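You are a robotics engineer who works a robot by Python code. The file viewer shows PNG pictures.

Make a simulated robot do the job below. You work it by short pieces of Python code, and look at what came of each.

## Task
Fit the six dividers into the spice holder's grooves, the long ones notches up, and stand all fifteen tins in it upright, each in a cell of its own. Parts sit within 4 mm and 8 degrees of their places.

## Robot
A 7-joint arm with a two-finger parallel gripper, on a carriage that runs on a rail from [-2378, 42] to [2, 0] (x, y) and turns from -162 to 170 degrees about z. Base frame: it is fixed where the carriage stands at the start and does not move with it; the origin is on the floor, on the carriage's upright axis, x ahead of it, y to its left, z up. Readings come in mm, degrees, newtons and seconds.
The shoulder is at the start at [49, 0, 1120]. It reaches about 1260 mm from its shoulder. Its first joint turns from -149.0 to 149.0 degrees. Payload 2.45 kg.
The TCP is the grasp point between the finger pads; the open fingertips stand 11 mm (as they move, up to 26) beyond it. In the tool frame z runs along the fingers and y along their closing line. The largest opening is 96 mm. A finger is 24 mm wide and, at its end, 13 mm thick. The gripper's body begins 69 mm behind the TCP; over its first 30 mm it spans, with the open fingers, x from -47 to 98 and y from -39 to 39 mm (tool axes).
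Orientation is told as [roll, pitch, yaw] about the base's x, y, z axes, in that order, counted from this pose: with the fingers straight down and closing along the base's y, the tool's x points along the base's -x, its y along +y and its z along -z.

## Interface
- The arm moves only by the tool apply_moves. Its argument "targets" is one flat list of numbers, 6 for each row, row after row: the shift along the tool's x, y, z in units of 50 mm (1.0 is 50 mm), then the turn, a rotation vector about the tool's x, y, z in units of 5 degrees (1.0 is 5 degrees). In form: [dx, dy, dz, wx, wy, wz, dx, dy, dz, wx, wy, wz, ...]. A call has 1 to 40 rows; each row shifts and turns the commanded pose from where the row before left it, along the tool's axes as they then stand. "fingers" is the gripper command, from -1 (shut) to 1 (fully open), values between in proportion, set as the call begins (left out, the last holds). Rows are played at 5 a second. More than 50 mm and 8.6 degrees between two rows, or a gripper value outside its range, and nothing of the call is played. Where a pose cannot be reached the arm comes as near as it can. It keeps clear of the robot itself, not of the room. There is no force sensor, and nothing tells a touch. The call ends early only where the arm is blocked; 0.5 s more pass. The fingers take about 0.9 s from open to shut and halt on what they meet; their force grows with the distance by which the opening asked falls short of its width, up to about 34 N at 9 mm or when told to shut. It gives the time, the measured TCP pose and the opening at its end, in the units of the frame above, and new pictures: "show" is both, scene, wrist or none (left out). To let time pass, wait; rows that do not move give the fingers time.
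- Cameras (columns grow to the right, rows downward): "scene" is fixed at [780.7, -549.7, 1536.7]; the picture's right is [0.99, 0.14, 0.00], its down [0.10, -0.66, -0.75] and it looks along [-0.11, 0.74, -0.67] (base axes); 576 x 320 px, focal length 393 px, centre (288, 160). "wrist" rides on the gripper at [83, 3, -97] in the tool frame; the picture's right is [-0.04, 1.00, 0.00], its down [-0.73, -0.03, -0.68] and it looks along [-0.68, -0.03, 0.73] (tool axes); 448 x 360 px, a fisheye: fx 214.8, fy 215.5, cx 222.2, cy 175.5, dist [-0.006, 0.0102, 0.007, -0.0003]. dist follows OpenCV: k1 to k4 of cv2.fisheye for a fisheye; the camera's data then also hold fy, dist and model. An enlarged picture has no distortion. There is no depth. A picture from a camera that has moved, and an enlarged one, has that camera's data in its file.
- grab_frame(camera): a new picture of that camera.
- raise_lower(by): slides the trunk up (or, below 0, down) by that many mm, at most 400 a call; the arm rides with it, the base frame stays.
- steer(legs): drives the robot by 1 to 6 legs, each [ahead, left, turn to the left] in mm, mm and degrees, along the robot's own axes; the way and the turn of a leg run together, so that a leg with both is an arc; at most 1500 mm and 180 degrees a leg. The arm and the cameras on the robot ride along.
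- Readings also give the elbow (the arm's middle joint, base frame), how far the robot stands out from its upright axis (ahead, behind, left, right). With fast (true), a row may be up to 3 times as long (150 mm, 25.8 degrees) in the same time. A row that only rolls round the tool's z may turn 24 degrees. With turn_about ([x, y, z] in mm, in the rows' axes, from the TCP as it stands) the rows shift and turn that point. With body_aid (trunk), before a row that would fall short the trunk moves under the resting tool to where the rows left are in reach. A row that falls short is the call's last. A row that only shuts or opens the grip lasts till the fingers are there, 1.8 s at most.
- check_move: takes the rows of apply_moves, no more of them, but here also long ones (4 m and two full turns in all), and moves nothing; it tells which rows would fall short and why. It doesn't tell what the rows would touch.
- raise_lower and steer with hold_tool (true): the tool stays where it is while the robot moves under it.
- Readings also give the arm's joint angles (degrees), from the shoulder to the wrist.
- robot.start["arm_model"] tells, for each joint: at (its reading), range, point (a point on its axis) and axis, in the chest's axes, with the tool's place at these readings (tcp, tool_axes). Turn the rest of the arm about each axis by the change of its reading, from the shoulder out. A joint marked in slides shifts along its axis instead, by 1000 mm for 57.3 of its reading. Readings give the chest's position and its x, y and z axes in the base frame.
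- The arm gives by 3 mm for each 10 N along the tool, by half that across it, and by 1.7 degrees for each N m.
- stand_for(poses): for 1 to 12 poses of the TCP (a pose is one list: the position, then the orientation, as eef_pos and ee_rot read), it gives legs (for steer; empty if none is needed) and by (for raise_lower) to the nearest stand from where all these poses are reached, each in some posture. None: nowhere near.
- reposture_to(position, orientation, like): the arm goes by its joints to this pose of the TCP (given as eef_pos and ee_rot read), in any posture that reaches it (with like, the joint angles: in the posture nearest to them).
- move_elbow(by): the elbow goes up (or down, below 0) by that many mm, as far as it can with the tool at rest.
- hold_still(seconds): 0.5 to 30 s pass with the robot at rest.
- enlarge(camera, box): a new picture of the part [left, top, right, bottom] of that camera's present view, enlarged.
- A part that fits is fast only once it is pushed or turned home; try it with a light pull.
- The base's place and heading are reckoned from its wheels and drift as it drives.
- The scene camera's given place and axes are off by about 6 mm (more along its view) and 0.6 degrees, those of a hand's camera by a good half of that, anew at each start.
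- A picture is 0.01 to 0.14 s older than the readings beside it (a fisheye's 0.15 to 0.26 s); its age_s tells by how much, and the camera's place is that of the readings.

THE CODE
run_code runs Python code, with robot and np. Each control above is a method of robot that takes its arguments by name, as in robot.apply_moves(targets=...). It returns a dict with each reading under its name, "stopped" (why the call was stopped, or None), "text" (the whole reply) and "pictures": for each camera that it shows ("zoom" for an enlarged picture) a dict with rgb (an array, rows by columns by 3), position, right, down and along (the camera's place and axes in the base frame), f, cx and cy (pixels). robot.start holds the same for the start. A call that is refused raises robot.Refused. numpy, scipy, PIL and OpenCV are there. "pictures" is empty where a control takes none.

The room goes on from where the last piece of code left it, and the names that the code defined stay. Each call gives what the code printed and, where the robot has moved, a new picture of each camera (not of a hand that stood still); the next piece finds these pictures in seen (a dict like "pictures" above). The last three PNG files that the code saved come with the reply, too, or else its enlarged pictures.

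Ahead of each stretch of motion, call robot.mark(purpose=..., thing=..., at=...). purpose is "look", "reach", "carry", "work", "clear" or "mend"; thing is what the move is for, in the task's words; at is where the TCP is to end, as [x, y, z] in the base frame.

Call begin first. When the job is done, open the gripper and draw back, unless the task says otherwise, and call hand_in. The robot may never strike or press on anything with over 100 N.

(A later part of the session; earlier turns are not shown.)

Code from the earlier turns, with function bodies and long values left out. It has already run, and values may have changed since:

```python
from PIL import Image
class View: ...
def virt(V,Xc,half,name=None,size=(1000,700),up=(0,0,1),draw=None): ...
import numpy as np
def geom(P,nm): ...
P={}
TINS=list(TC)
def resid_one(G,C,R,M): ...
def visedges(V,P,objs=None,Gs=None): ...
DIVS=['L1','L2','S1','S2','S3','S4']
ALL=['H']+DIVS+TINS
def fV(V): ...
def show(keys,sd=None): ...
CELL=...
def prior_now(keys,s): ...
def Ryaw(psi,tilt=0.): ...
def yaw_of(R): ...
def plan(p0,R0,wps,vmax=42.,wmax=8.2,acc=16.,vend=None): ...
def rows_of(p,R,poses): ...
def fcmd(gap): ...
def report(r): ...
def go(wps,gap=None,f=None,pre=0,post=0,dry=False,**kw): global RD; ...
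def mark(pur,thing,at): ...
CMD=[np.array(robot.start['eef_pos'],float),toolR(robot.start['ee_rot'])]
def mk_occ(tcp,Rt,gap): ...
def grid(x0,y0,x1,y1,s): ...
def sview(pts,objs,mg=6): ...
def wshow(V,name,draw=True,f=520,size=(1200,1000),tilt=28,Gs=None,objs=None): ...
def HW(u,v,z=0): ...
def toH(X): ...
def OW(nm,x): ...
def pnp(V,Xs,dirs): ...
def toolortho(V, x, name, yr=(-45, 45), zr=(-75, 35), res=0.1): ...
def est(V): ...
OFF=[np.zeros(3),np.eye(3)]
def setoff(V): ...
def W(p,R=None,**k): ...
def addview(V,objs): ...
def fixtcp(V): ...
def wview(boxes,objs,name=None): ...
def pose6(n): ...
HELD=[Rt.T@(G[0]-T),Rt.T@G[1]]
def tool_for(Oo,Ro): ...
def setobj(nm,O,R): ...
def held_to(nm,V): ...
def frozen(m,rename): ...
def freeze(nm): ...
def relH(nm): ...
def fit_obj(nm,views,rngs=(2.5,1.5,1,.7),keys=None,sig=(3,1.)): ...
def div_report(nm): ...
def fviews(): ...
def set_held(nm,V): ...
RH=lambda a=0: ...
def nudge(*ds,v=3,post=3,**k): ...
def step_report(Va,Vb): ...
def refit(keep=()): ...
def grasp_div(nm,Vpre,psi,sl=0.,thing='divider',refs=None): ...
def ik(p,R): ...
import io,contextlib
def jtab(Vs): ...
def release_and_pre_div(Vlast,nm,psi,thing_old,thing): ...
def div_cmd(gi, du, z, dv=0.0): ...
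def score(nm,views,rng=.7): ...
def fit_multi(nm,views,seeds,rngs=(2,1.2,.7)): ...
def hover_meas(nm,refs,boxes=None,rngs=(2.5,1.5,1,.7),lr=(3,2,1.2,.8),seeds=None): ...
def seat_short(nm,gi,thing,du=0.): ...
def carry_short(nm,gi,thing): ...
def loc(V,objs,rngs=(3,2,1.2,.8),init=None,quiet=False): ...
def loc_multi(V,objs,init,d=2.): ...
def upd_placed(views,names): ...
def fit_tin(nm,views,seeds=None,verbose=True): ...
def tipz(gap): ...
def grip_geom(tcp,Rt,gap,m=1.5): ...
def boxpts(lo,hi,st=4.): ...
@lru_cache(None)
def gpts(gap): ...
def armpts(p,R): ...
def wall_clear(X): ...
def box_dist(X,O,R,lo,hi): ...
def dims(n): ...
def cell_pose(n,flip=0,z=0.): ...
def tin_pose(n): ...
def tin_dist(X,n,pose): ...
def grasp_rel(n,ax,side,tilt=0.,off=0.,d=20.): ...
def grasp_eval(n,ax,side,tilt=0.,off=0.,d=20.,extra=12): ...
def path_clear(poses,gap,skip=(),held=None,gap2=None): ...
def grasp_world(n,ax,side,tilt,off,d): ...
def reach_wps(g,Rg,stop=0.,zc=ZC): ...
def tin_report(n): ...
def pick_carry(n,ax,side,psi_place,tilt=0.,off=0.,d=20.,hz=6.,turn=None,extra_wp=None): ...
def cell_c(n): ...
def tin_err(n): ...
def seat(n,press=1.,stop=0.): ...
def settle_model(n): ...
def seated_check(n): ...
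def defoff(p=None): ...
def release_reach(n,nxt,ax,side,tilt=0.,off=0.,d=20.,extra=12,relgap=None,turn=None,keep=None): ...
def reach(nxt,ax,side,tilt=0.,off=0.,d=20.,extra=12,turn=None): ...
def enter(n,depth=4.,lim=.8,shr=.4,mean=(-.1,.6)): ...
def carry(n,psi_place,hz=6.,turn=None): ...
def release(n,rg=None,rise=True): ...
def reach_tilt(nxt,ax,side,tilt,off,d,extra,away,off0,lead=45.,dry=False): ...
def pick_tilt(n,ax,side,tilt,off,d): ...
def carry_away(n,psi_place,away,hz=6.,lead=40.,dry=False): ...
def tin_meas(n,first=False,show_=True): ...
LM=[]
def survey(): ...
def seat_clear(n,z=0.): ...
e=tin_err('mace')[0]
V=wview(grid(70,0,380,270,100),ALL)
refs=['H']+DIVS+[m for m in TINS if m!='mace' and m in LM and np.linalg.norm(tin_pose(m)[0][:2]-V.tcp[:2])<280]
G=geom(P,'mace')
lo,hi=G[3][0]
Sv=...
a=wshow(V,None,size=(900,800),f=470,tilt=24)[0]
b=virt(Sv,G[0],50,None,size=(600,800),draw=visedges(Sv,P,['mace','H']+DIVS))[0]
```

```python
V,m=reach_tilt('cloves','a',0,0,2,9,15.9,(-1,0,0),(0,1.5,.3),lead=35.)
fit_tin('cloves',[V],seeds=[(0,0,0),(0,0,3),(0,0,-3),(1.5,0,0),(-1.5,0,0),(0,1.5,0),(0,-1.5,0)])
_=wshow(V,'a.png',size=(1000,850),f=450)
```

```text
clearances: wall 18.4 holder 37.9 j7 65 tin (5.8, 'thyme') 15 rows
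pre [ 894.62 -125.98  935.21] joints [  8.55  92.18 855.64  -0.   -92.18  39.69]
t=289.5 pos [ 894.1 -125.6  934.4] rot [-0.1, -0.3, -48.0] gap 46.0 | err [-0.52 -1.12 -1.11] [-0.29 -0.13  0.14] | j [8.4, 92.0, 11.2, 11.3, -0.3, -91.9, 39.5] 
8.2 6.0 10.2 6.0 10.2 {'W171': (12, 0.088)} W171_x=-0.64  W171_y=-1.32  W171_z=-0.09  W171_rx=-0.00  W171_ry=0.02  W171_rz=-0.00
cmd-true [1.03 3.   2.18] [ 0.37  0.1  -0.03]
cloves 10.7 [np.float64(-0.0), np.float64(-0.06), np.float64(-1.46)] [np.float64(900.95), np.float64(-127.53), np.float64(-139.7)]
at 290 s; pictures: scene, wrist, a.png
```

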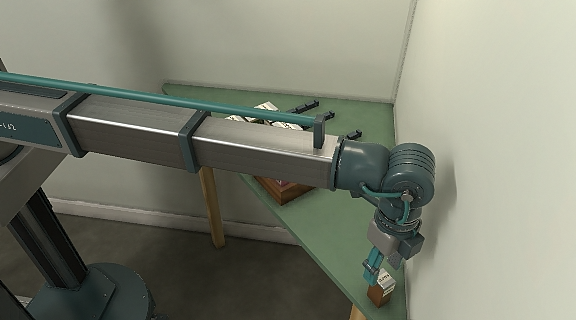

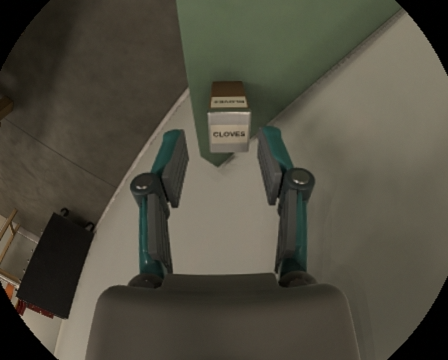

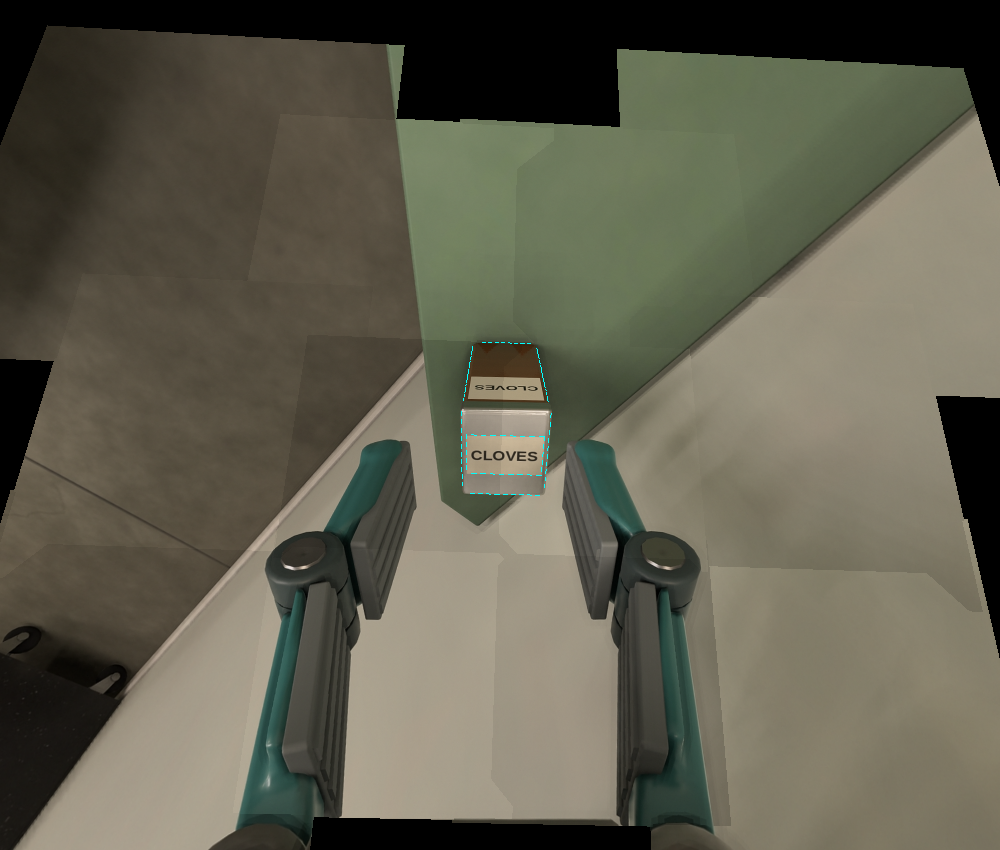

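```python
OFF[0][2]=1.3
pick_tilt('cloves','a',0,0,2,9)
Sv=sview([tin_pose('cloves')[0]+np.array([a,b,c]) for a in (-40,40) for b in (-40,40) for c in (-50,50)],ALL)
_=virt(Sv,tin_pose('cloves')[0],60,'a.png',size=(900,800))
print(HELD)
o0=OFF[0].copy(); o1=OFF[1].copy()
carry_away('cloves',44,(-1,0,0),hz=7.,dry=True); OFF[0]=o0; OFF[1]=o1
```

```text
clearances: wall 13.0 holder 233.1 j7 41 tin (7.9, 'cloves') 4 rows
t=290.8 pos [ 900.1 -123.1  908.6] rot [0.1, 0.2, -49.9] gap 46.0 | err [-0.59 -0.1  -1.91] [-0.15 -0.04 -0.17] | j [8.3, 90.3, 11.4, 11.5, 0.2, -90.4, 41.5] 
t=291.7 pos [ 899.9 -123.1  908.6] rot [0.1, 0.1, -49.8] gap 30.2 | err [-0.79 -0.1  -1.91] [-0.23 -0.11 -0.07] | j [8.3, 90.3, 11.4, 11.5, 0.2, -90.4, 41.5] 
[array([-2.  ,  0.4 , 17.38]), array([[-0., -1.,  0.],
       [-1.,  0.,  0.],
       [ 0.,  0., -1.]])]
clearances: wall 12.7 holder 70.1 j7 41 tin (6.4, 'sage') 20 rows
at 292 s; pictures: scene, wrist, a.png
```

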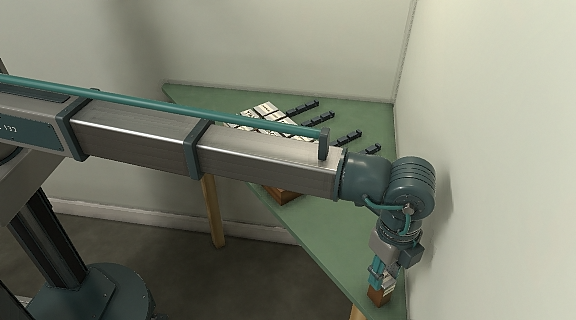

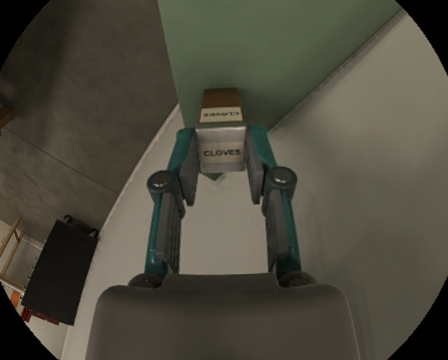

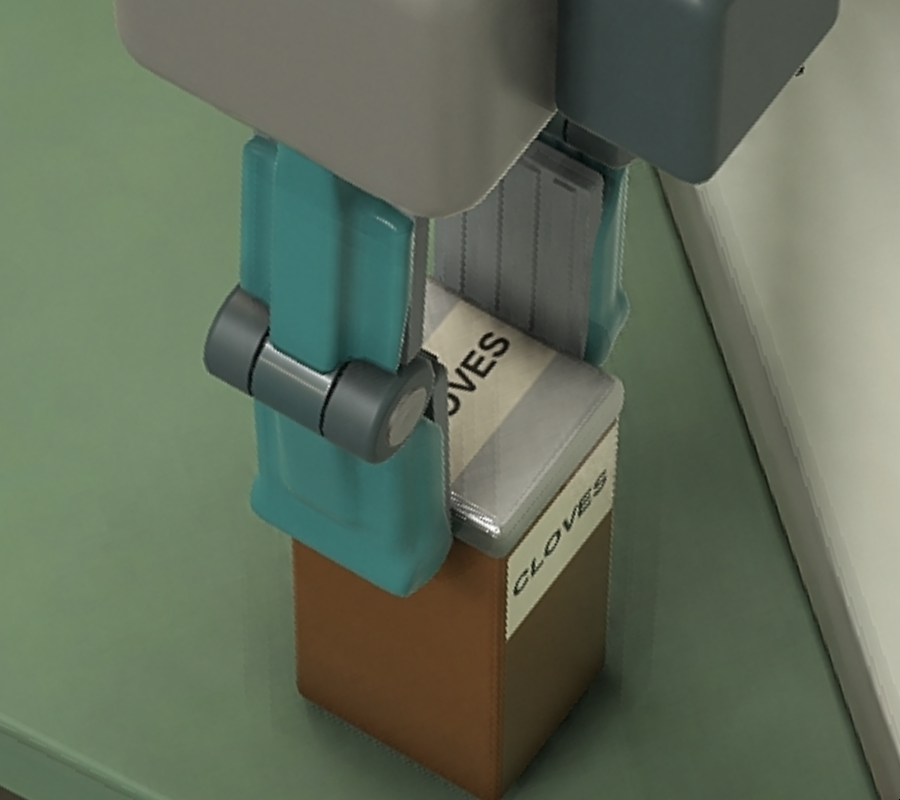

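```python
Vh,Sh,mh=carry_away('cloves',44,(-1,0,0),hz=7.); seat_clear('cloves',11); print(tin_err('cloves'))
```

```text
clearances: wall 12.7 holder 70.1 j7 41 tin (6.4, 'sage') 20 rows
t=296.4 pos [579.6 297.4 962.1] rot [-0.2, 0.3, 43.7] gap 30.2 | err [-0.44 -1.32 -3.13] [-0.35  0.08 -0.39] | j [-29.3, 95.6, 4.3, 4.4, -0.1, -95.7, -14.5] 
67.9 67.9 63.6 47.5 67.9 {'W173': (87, 0.103)} W173_x=0.52  W173_y=-1.43  W173_z=0.35  W173_rx=-0.02  W173_ry=-0.05  W173_rz=0.01
11.0 7.1 11.0 7.8 7.5 10.4 10.8 {'W173': (10, 0.033), 'S174': (3, 0.341)}
clovesx=580.56(0.18)  clovesy=298.78(0.18)  clovesz=55.17(0.29)  clovesth=-46.60(0.61)  clovesrx=-0.55(0.34)  clovesry=-0.79(0.21)
held [-2.23  0.42 16.14] [0.73 0.45 0.45]
cmd-true [0.8  1.76 2.07] [ 0.11 -0.04  0.25]
cloves bottom-centre off cell [ 1.83 -1.73  6.25] top off [ 0.85 -1.03] top z 78.2 yaw -0.59 tilt [-0.78  0.56]
at z 11 [(0.3, 'sage'), (1.0, 'dill'), (10.7, 'saffron')] rim 32.3
(array([ 1.83, -1.73,  6.25]), np.float64(-0.5899409120332564), array([-0.78,  0.56]))
at 296 s; pictures: scene, wrist, a.png
```

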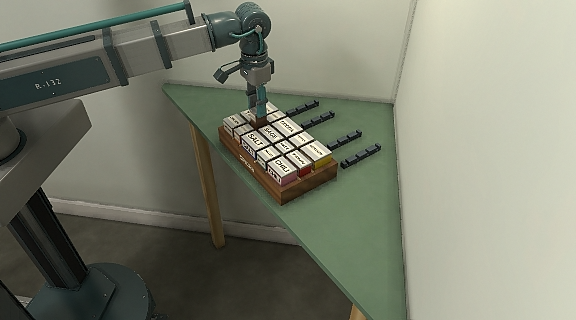

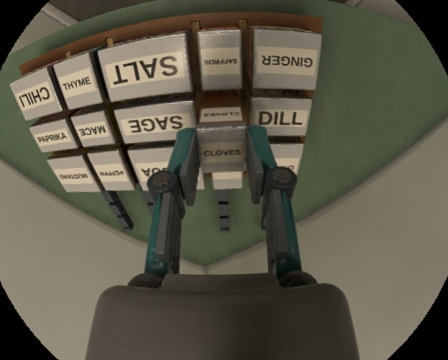

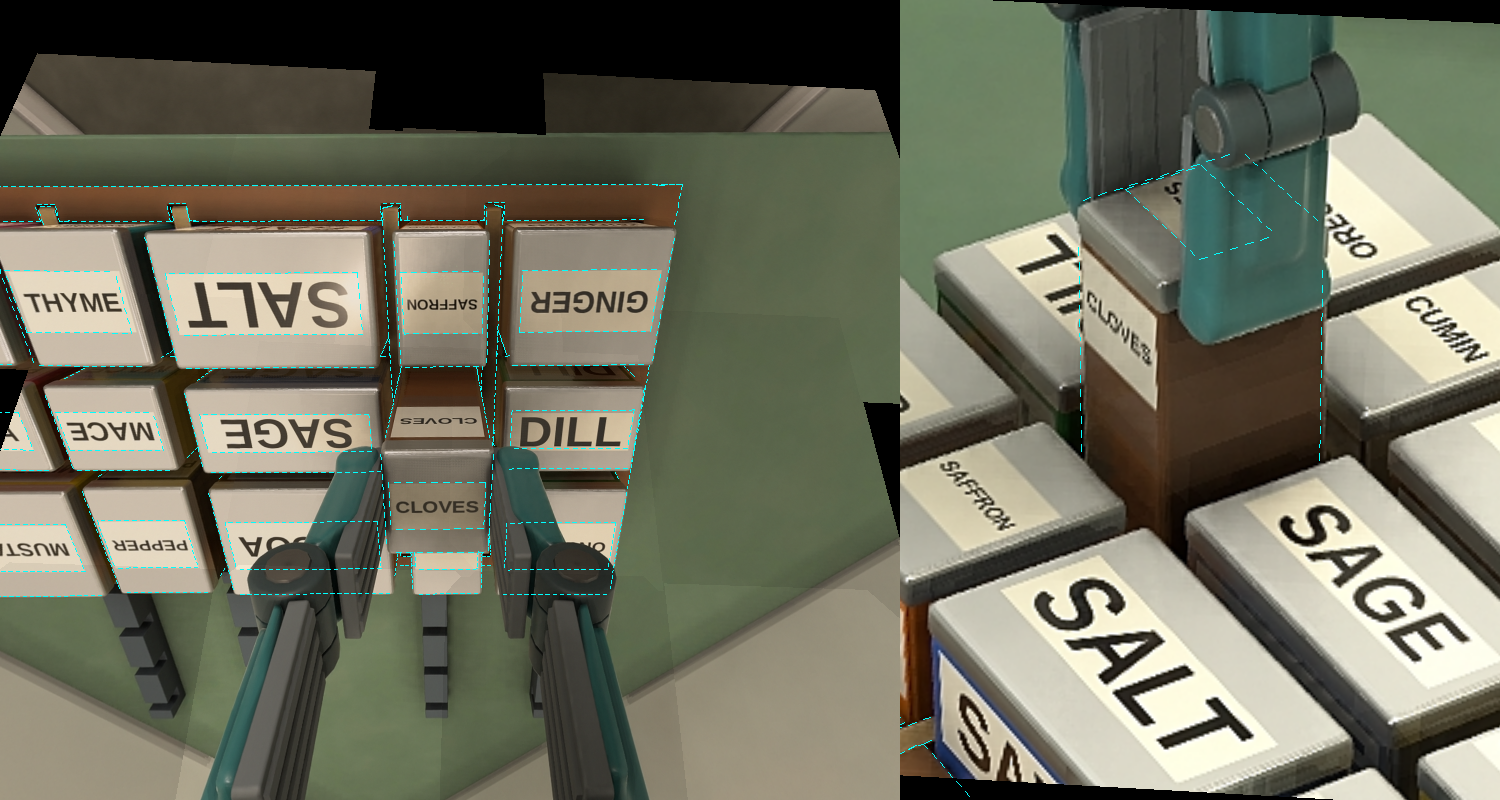

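```python
e,yaw,tl=tin_err('cloves')
nudge((-1.35,1.3,-2.5),(0,0,-(e[2]-2.5)-5),v=3.,post=3)
Vh,Sh,mh=tin_meas('cloves'); print(tin_err('cloves'))
```

```text
t=298.1 pos [579.  299.6 953.7] rot [-0.2, 0.3, 43.7] gap 30.2 | err [-1.04 -1.   -0.28] [-0.35  0.08 -0.39] | j [-29.6, 94.7, 4.3, 4.4, -0.1, -94.8, -14.2] 
{'W175': (88, 0.083)} W175_x=-0.04  W175_y=-2.16  W175_z=-0.16  W175_rx=-0.03  W175_ry=-0.03  W175_rz=0.03
9.2 9.1 {'W175': (9, 0.037), 'S176': (3, 0.168)}
clovesx=579.46(0.16)  clovesy=301.12(0.19)  clovesz=46.92(0.29)  clovesth=-46.62(0.67)  clovesrx=0.49(0.36)  clovesry=-0.66(0.22)
held [-1.35  0.33 14.64] [ 0.58 -0.59  0.45]
cmd-true [1.32 0.62 0.58] [ 0.13 -0.01  0.26]
cloves bottom-centre off cell [-0.75  0.42 -2.01] top off [-1.59 -0.19] top z 70.0 yaw -0.61 tilt [-0.67 -0.49]
(array([-0.75,  0.42, -2.01]), np.float64(-0.6124285535495488), array([-0.67, -0.49]))
at 298 s; pictures: scene, wrist, a.png
```

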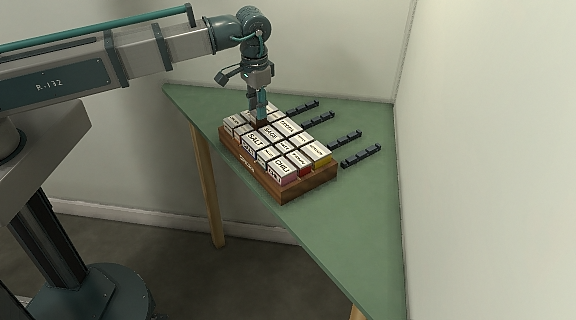

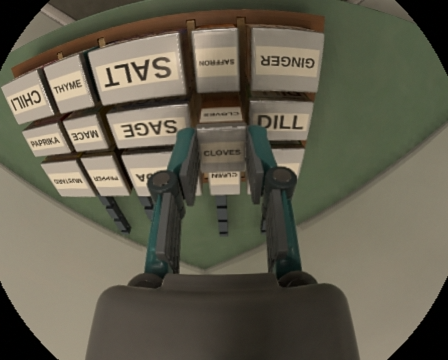

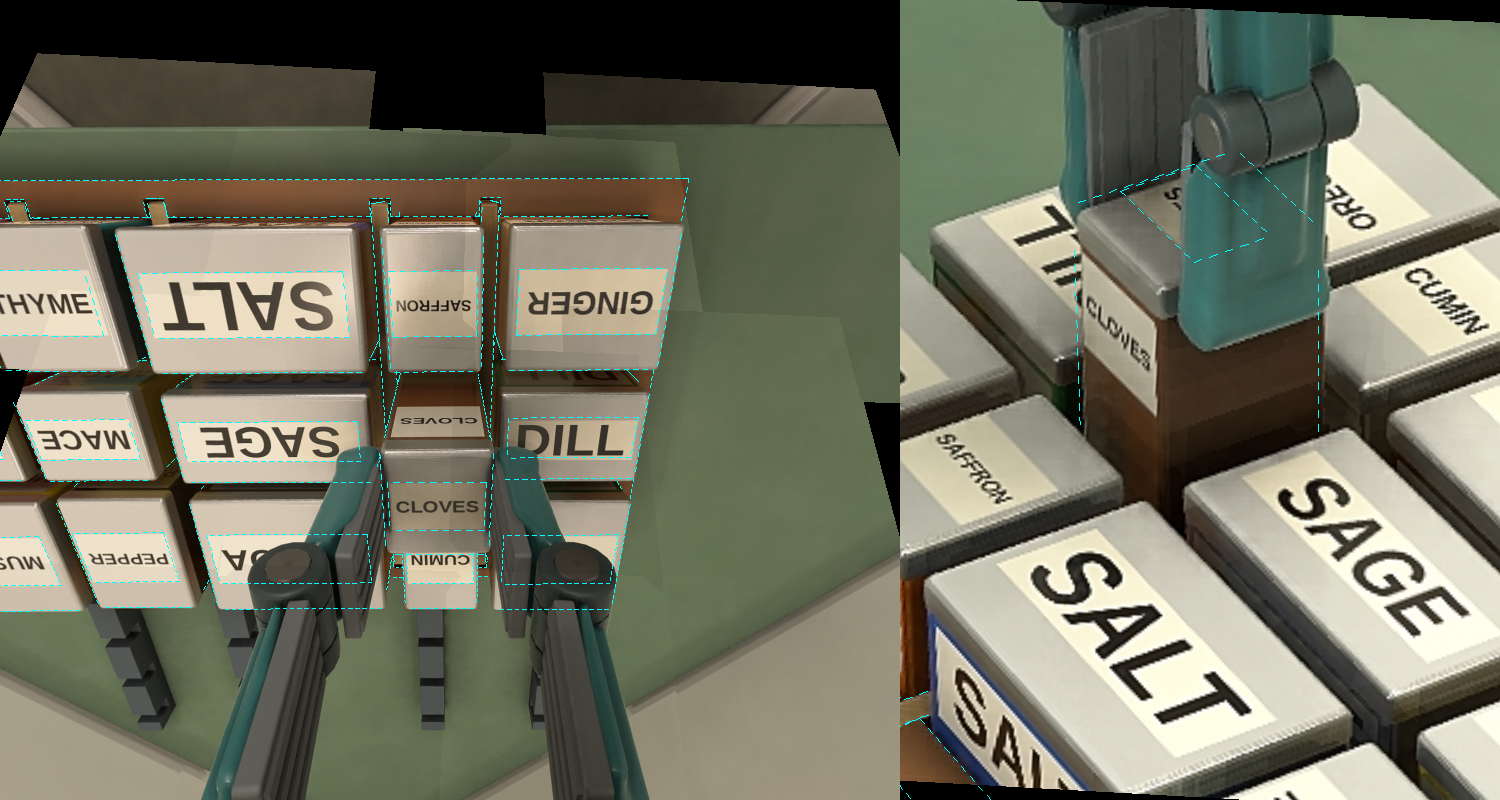

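```python
HELD[0]=np.array([-2.2,.42,16.3]); held_to('cloves',Vh)
fit_multi('cloves',[Vh,Sh],[{},dict(z=-1),dict(z=-.5),dict(z=.5),dict(s=1),dict(s=-1),dict(w=1),dict(w=-1)]); set_held('cloves',Vh); tin_report('cloves')
G=geom(P,'cloves')
a=wshow(Vh,None,size=(900,800),f=900,tilt=24)[0]; b=virt(Sh,G[0]-[0,0,20],35,None,size=(600,800),draw=visedges(Sh,P,['cloves','H']+DIVS))[0]
Image.fromarray(np.concatenate([np.array(a),np.array(b)],1)).save('a.png')
```

```text
8.8 8.8 9.0 8.9 5.5 9.0 8.8 9.0 {'W175': (9, 0.064), 'S176': (2, 0.359)}
clovesx=579.80(0.19)  clovesy=301.47(0.23)  clovesz=46.24(0.37)  clovesth=-47.06(0.67)  clovesrx=0.51(0.38)  clovesry=-0.87(0.23)
held [-1.84  0.36 15.32] [ 0.78 -0.6   0.89]
cloves bottom-centre off cell [-0.52  0.92 -2.68] top off [-1.62  0.3 ] top z 69.3 yaw -1.06 tilt [-0.88 -0.49]
at 298 s; pictures: a.png
```

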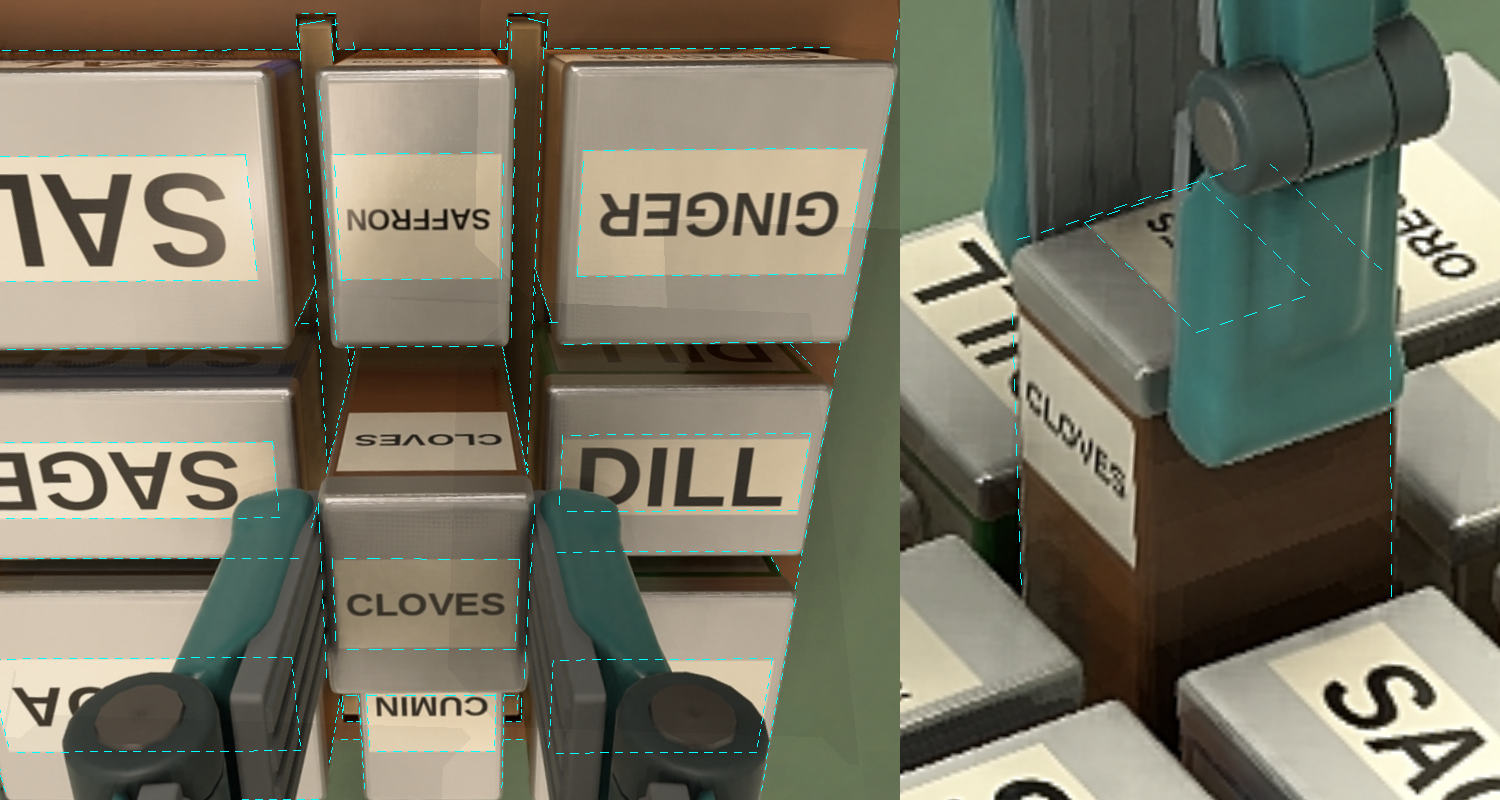

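```python
HELD[0]=np.array([-2.2,.42,16.3])
T=CMD[0]-OFF[0]; top=tin_pose('sage')[0][2]; dz=top+float(tipz(30))+1.8-T[2]; print(T,top,dz)
p=CMD[0]+RH()@np.array([.8,-.3,0])
mark('carry','cloves tin',p+[0,0,dz]-OFF[0])
go([dict(p=p+[0,0,-5],v=5),dict(p=p+[0,0,dz+5],v=12),dict(p=p+[0,0,dz],v=6)],post=3)
Vh,Sh,mh=tin_meas('cloves'); T=CMD[0]-OFF[0]; print('fingertips above lids',T[2]-float(tipz(30))-top)
```

```text
[578.72 299.98 953.4 ] 900.801603437085 -24.41979360326866
t=299.6 pos [580.1 298.5 927.1] rot [-0.2, 0.3, 43.7] gap 30.2 | err [-0.28 -1.31 -2.46] [-0.35  0.08 -0.39] | j [-29.5, 92.3, 4.3, 4.4, -0.1, -92.4, -14.4] 
{'W177': (86, 0.072)} W177_x=0.26  W177_y=-1.23  W177_z=-0.23  W177_rx=0.06  W177_ry=-0.04  W177_rz=0.07
6.6 6.6 {'W177': (7, 0.066)}
clovesx=581.70(0.24)  clovesy=301.29(0.22)  clovesz=19.33(0.40)  clovesth=-47.13(0.87)  clovesrx=0.03(0.48)  clovesry=-0.72(0.58)
held [-2.46  0.42 16.39] [ 0.68 -0.16  0.95]
cmd-true [0.15 0.49 1.99] [ 0.12 -0.07  0.27]
cloves bottom-centre off cell [  0.74   1.56 -29.6 ] top off [-0.17  1.54] top z 42.4 yaw -1.12 tilt [-0.72 -0.02]
fingertips above lids 0.39022599877819175
at 300 s; pictures: scene, wrist, a.png
```

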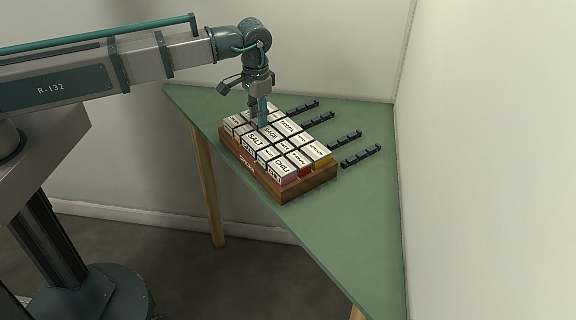

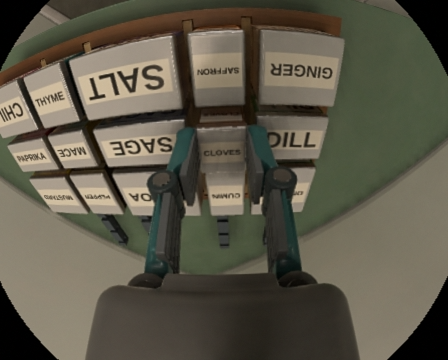

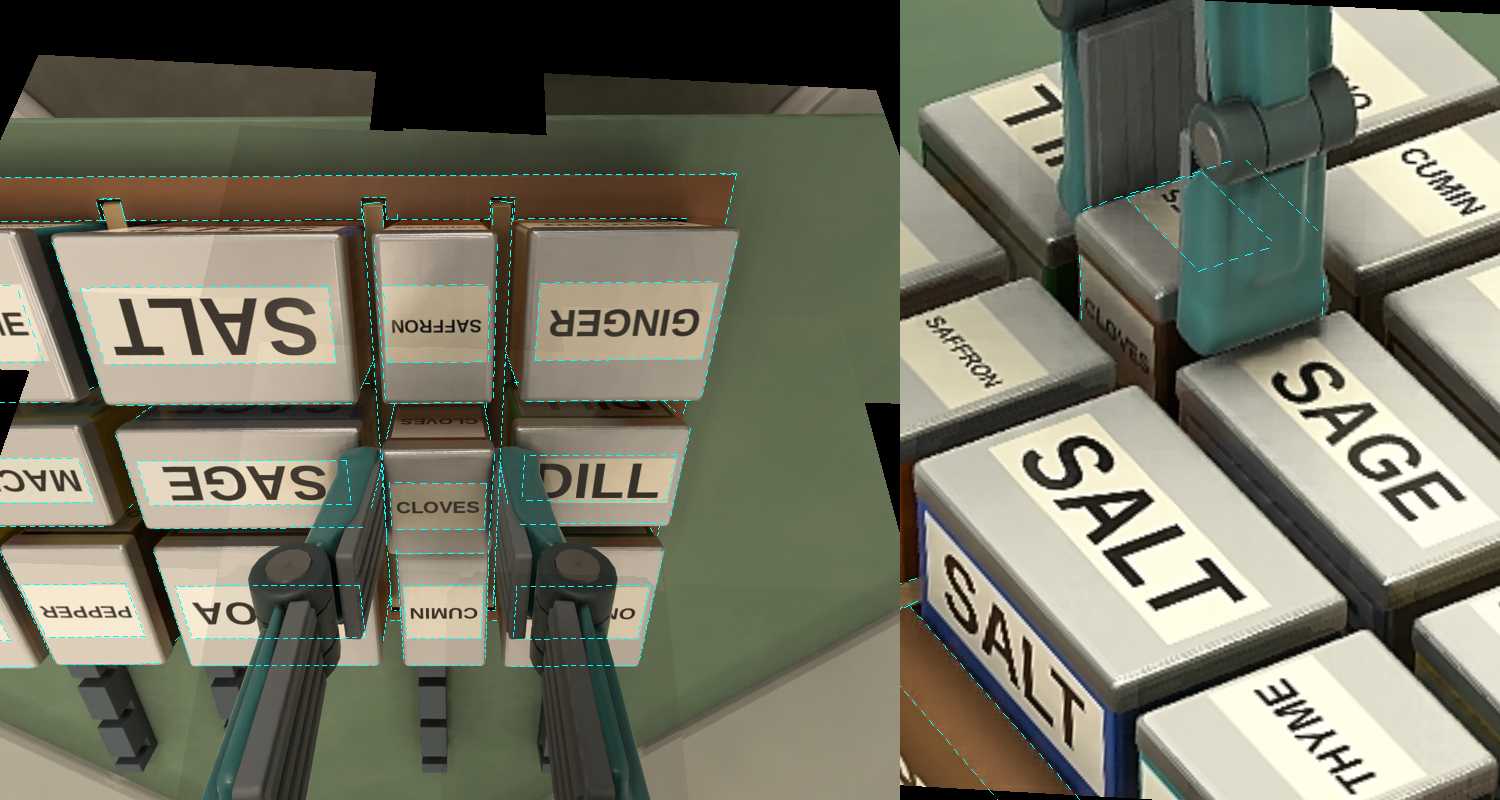

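```python
a=wshow(Vh,None,draw=False,size=(900,800),f=1100,tilt=24)[0]; b=virt(Sh,tin_pose('cloves')[0]+RH()@np.array([18,0,-8]),25,None,size=(700,800))[0]
Image.fromarray(np.concatenate([np.array(a),np.array(b)],1)).save('a.png')
```

```text
at 300 s; pictures: a.png
```

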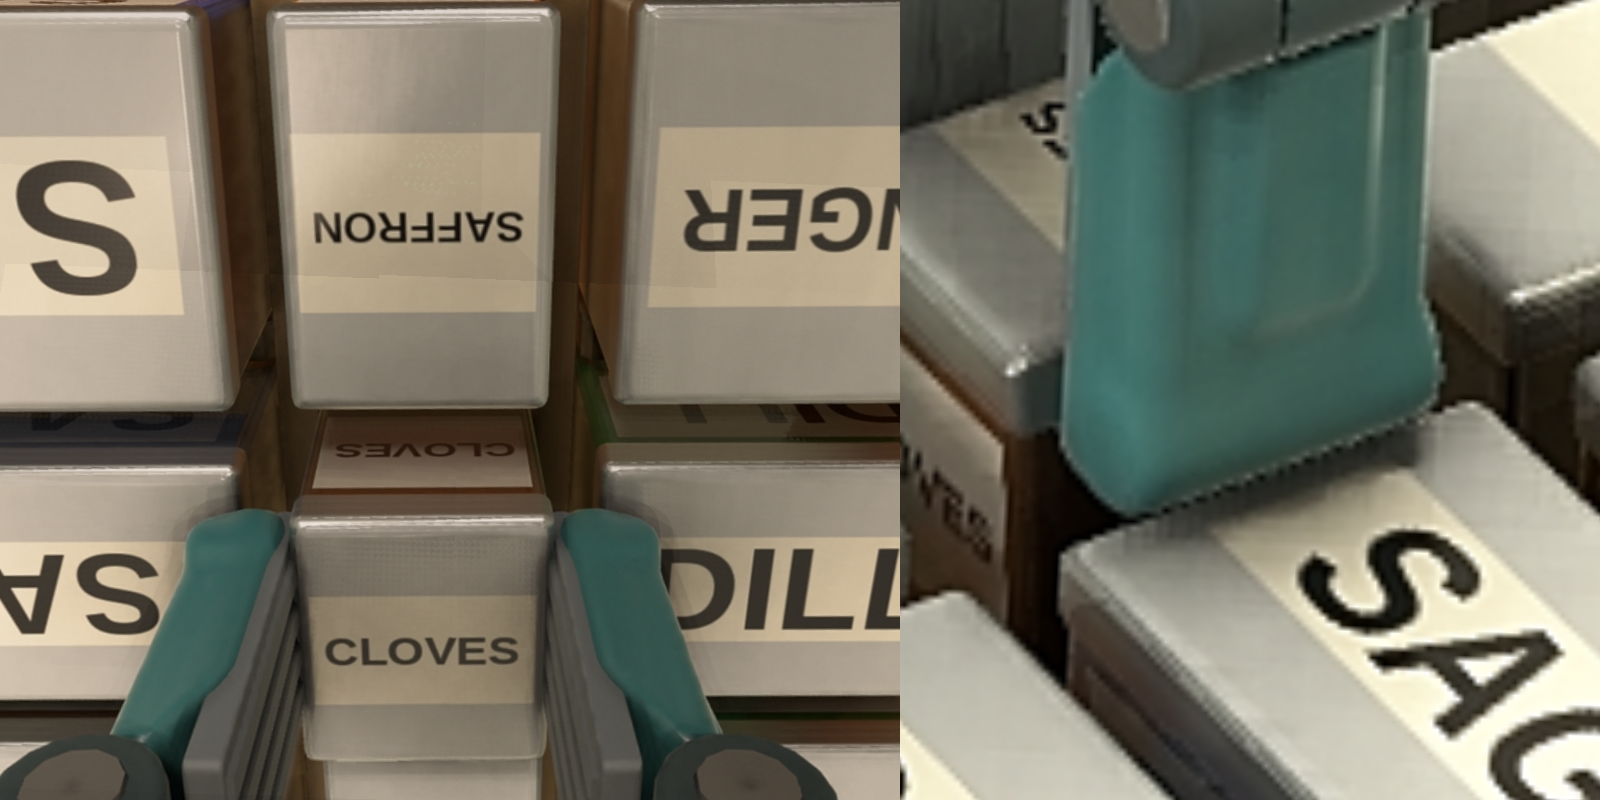

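```python
release('cloves',rg=44,rise=False); settle_model('cloves')
Sv=sview([tin_pose('cloves')[0]+np.array([a,b,c]) for a in (-35,35) for b in (-35,35) for c in (-25,25)],ALL)
_=virt(Sv,tin_pose('cloves')[0],45,'b.png',size=(800,700),draw=visedges(Sv,P,['cloves']))
end=HW(-50,-95,165); T=CMD[0].copy()
wp=[dict(p=T+[0,0,30],blend=15,v=22),dict(p=end,v=40)]
c=path_clear(plan(CMD[0],CMD[1],wp),96); assert c['wall']>20
mark('clear','cloves tin',end)
go(wp,f=1,post=3)
```

```text
release clearance [(1.4, 'dill'), (1.4, 'sage')]
t=300.4 pos [580.1 298.4 927.1] rot [-0.2, 0.3, 43.7] gap 43.9 | err [-0.28 -1.41 -2.46] [-0.35  0.08 -0.39] | j [-29.5, 92.3, 4.3, 4.4, -0.1, -92.4, -14.4] 
clearances: wall 234.1 holder 50.3 j7 19 tin (18.3, 'dill') 7 rows
t=302.5 pos [ 526.8  225.  1031.6] rot [-0.2, 0.2, 43.7] gap 95.6 | err [-2.02  0.2  -2.17] [-0.28  0.01 -0.39] | j [-25.2, 103.7, 2.4, 2.4, -0.1, -103.8, -18.7]
at 303 s; pictures: scene, wrist, b.png
```

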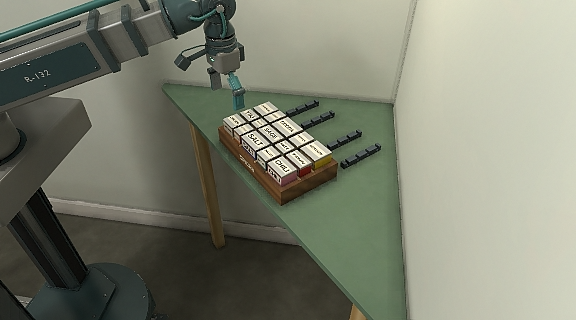

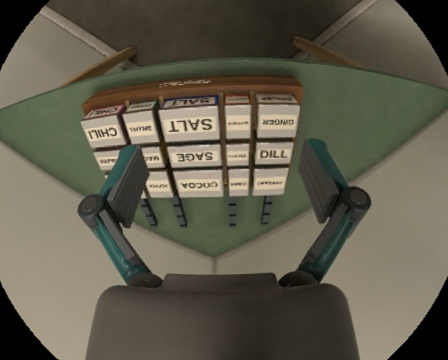

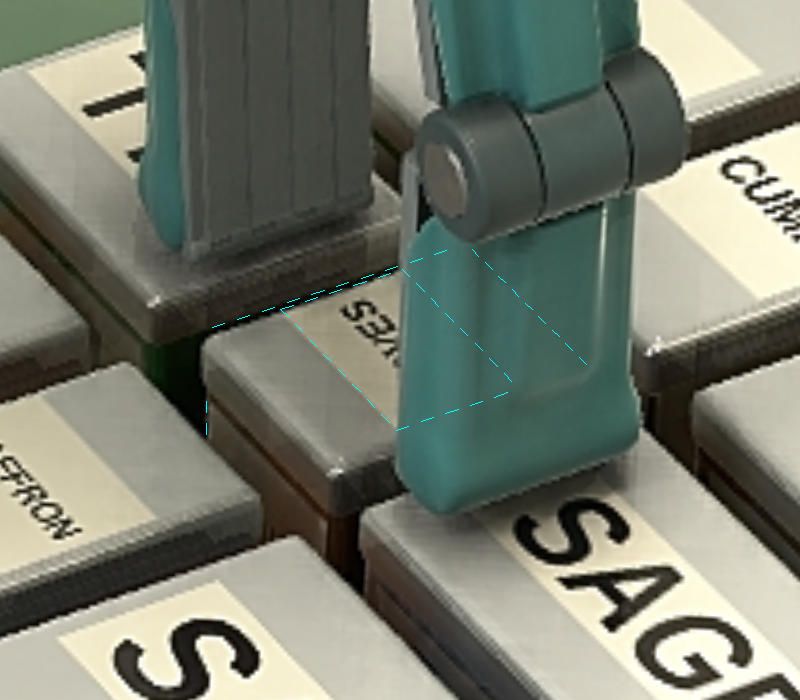

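```python
Sv=survey()
V=wview(grid(70,60,330,230,90),ALL)
m=loc_multi(V,['H']+DIVS+list(TINS),[0,0,0])
for n in TINS:
    keep={k:P[k] for k in (n+'x',n+'y',n+'z',n+'th')}
    try:
        with contextlib.redirect_stdout(io.StringIO()): fit_obj(n,[V,Sv],keys=[n+'x',n+'y',n+'z',n+'th'],rngs=(1.5,1,.7),sig=(2,2))
        e,yaw,tl=tin_err(n); print('%-8s'%n,CELL[n],'score %.1f'%score(n,[V,Sv]),'off',np.round(e[:2],1),'foot z %.1f'%e[2],'yaw %.1f'%yaw)
    except Exception as ex: print(n,'x',ex)
    P.update(keep)
_=virt(Sv,HW(0,0,10),185,'a.png',size=(1400,1000))
_=virt(V,HW(0,0,20),175,'b.png',size=(1400,900))
_=virt(Sv,HW(0,0,10),185,'c.png',size=(1400,1000),draw=visedges(Sv,P,['H']+DIVS+list(TINS)))
```

```text
chili score 10.0 off cell [-0.58 -0.62] yaw 0.28
cocoa score 10.0 off cell [-0.31 -0.09] yaw 0.10
salt score 9.9 off cell [-0.44  0.6 ] yaw 0.12
mustard score 9.9 off cell [0.25 0.97] yaw 0.30
oregano score 8.1 off cell [0.67 0.56] yaw 0.25
sage score 9.5 off cell [-0.48  0.4 ] yaw 0.02
ginger score 8.4 off cell [ 0.13 -0.09] yaw 0.29
cumin score 5.5 off cell [-1.03  0.08] yaw 0.21
pepper score 5.2 off cell [ 1.2  -0.92] yaw 0.19
saffron score 5.8 off cell [-0.1   0.51] yaw 0.49
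thyme score 5.4 off cell [-0.14 -0.33] yaw -0.54
paprika score 8.3 off cell [ 0.63 -0.67] yaw -0.75
dill score 7.5 off cell [ 0.63 -0.02] yaw 0.13
mace score 4.4 off cell [ 1.65 -0.87] yaw 0.24
cloves score 4.6 off cell [0.53 1.34] yaw -1.12
144.9 144.8 144.9 144.9 144.8 {'W181': (192, 0.097)} W181_x=-0.65  W181_y=-0.59  W181_z=0.84  W181_rx=0.04  W181_ry=-0.13  W181_rz=0.14
thyme    (3, 0) score 9.8 off [-0.4 -0.1] foot z -40.2 yaw 0.4
pepper   (3, 2) score 10.8 off [ 1.  -0.7] foot z -40.1 yaw -0.2
sage     (2, 1) score 19.0 off [-0.4  0.3] foot z -39.9 yaw 0.1
mustard  (4, 2) score 9.9 off [0.  1.2] foot z -40.2 yaw 0.1
oregano  (0, 2) score 17.1 off [0.8 0.5] foot z -39.9 yaw -0.2
cocoa    (2, 2) score 20.0 off [-0.2 -0.2] foot z -39.9 yaw 0.0
salt     (2, 0) score 19.5 off [-0.4  0.6] foot z -39.9 yaw 0.0
paprika  (4, 1) score 10.8 off [ 0.8 -0.8] foot z -39.8 yaw -0.4
ginger   (0, 0) score 18.5 off [ 0.1 -0.1] foot z -39.9 yaw 0.1
chili    (4, 0) score 19.1 off [-0.5 -0.7] foot z -39.9 yaw 0.1
mace     (3, 1) score 6.3 off [ 1.4 -0.7] foot z -40.2 yaw 0.6
dill     (0, 1) score 16.5 off [ 0.6 -0.1] foot z -39.9 yaw -0.2
cloves   (1, 1) score 9.9 off [0.9 1.2] foot z -39.8 yaw -1.1
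saffron  (1, 0) score 12.1 off [0.  0.5] foot z -39.9 yaw -0.1
cumin    (1, 2) score 10.9 off [-0.7 -0.2] foot z -39.7 yaw 0.2
at 303 s; pictures: a.png, b.png, c.png
```

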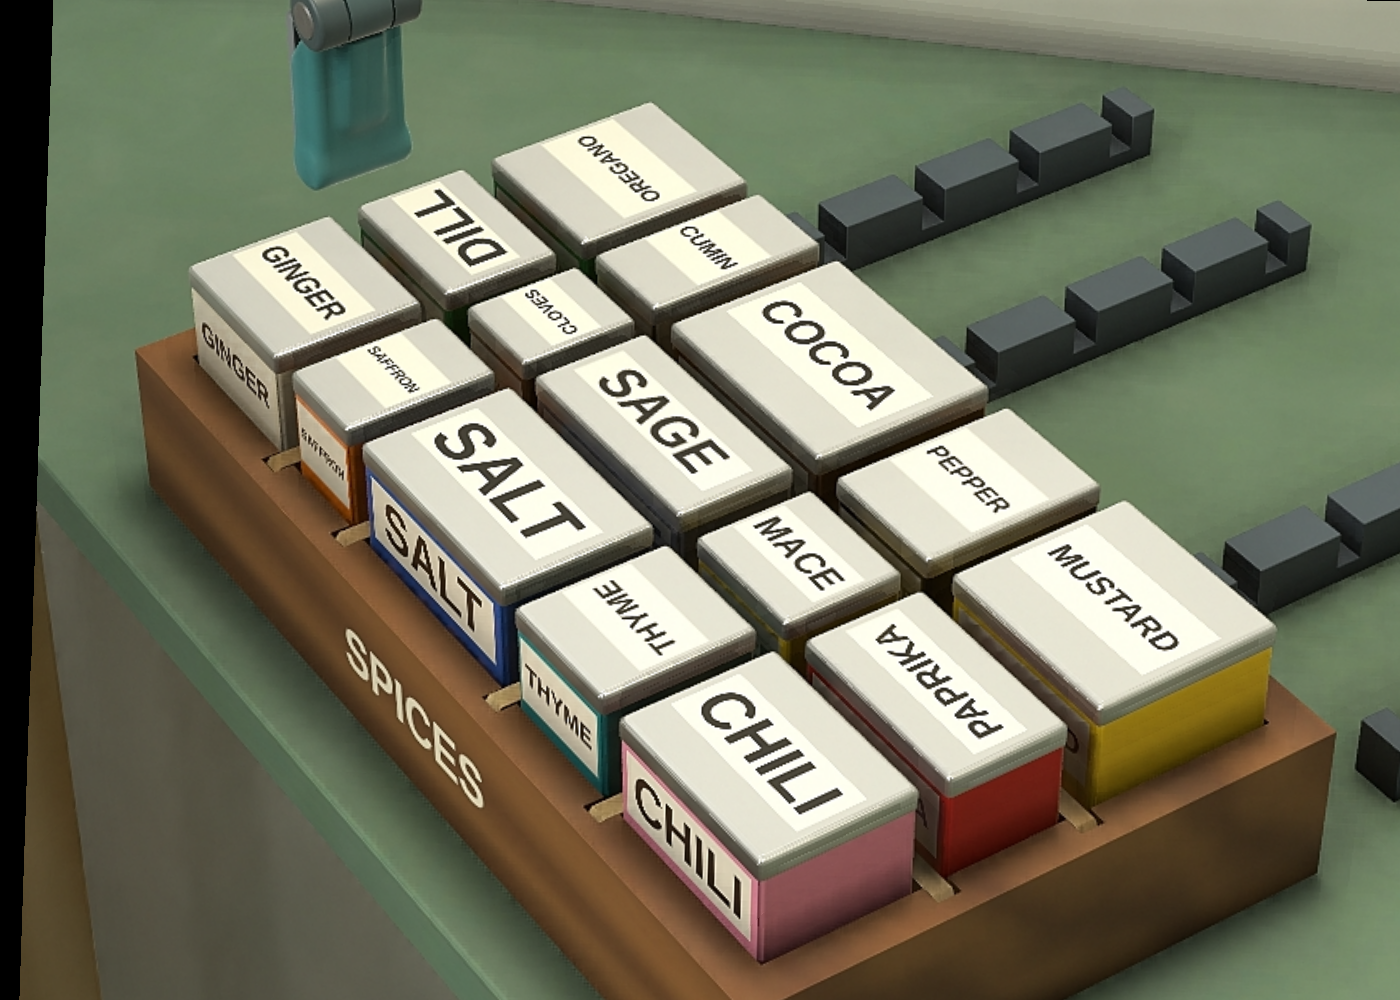

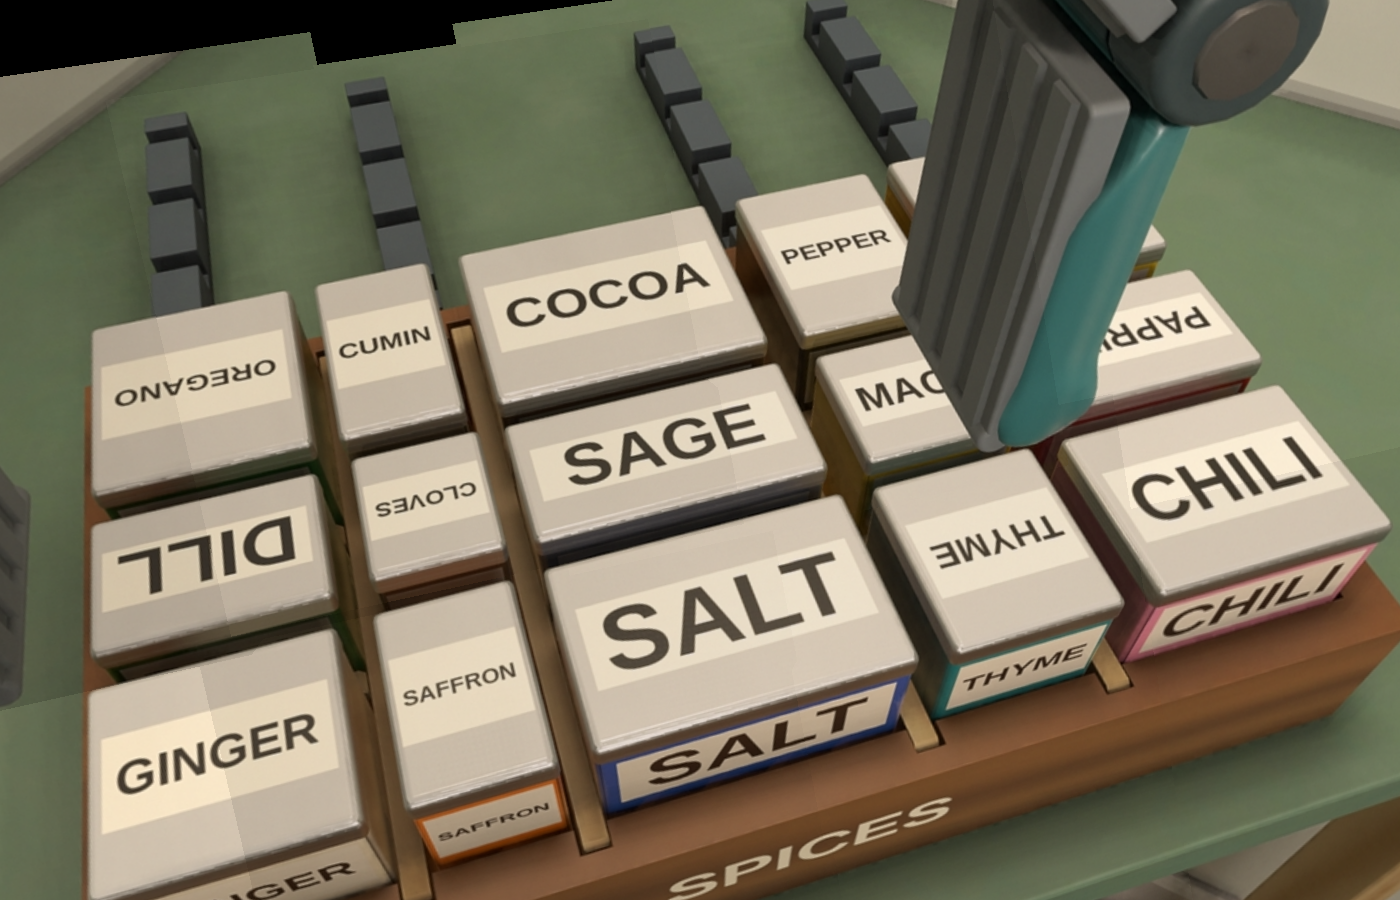

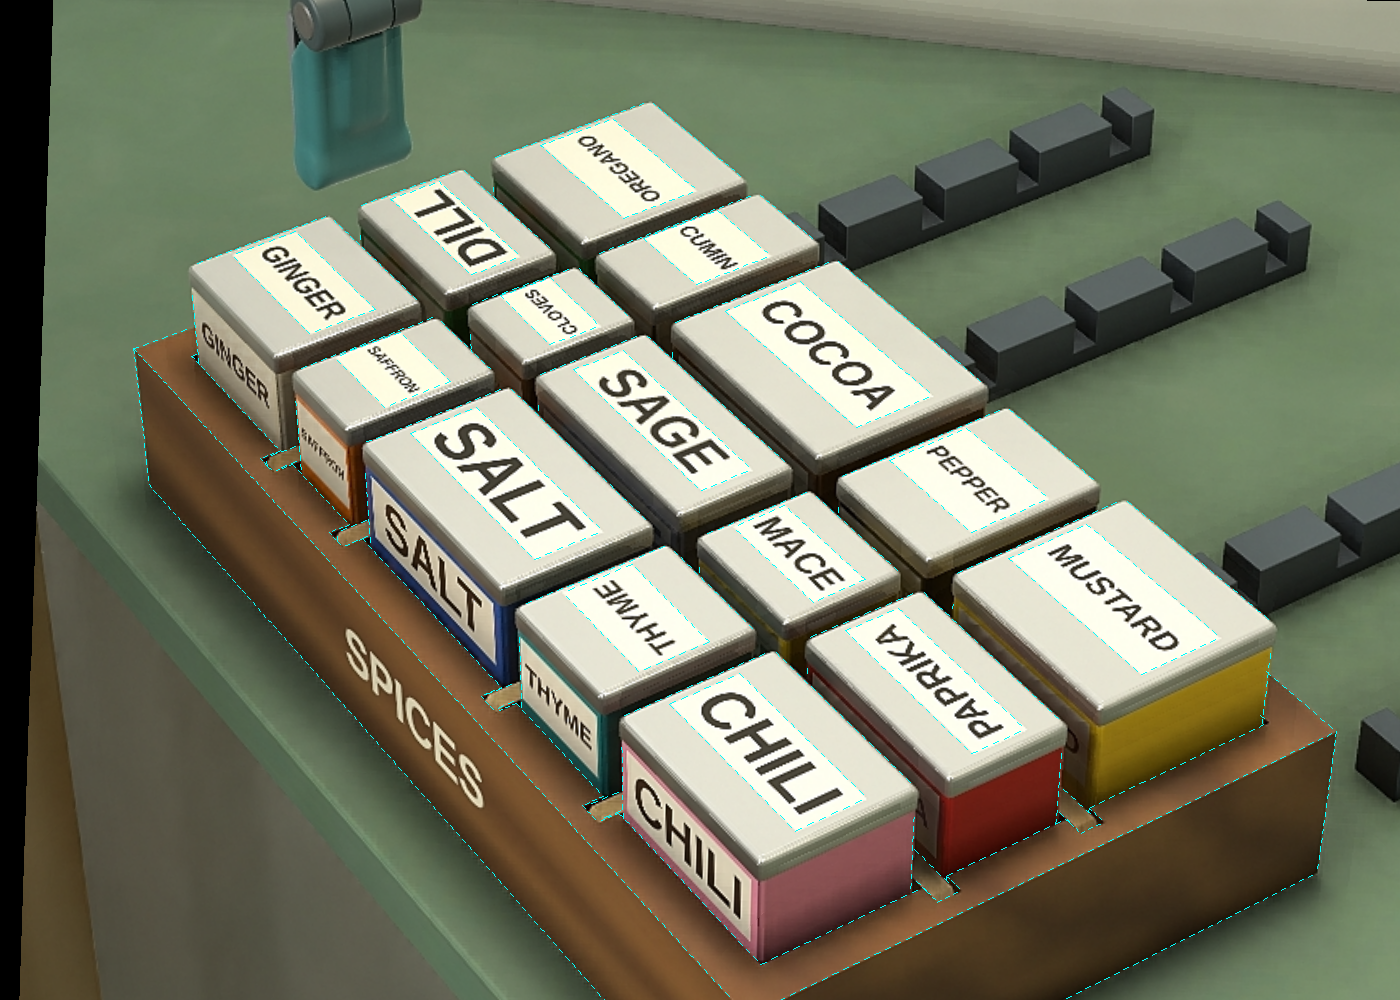

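Request:
hand_in()

```text
Handed in.
```

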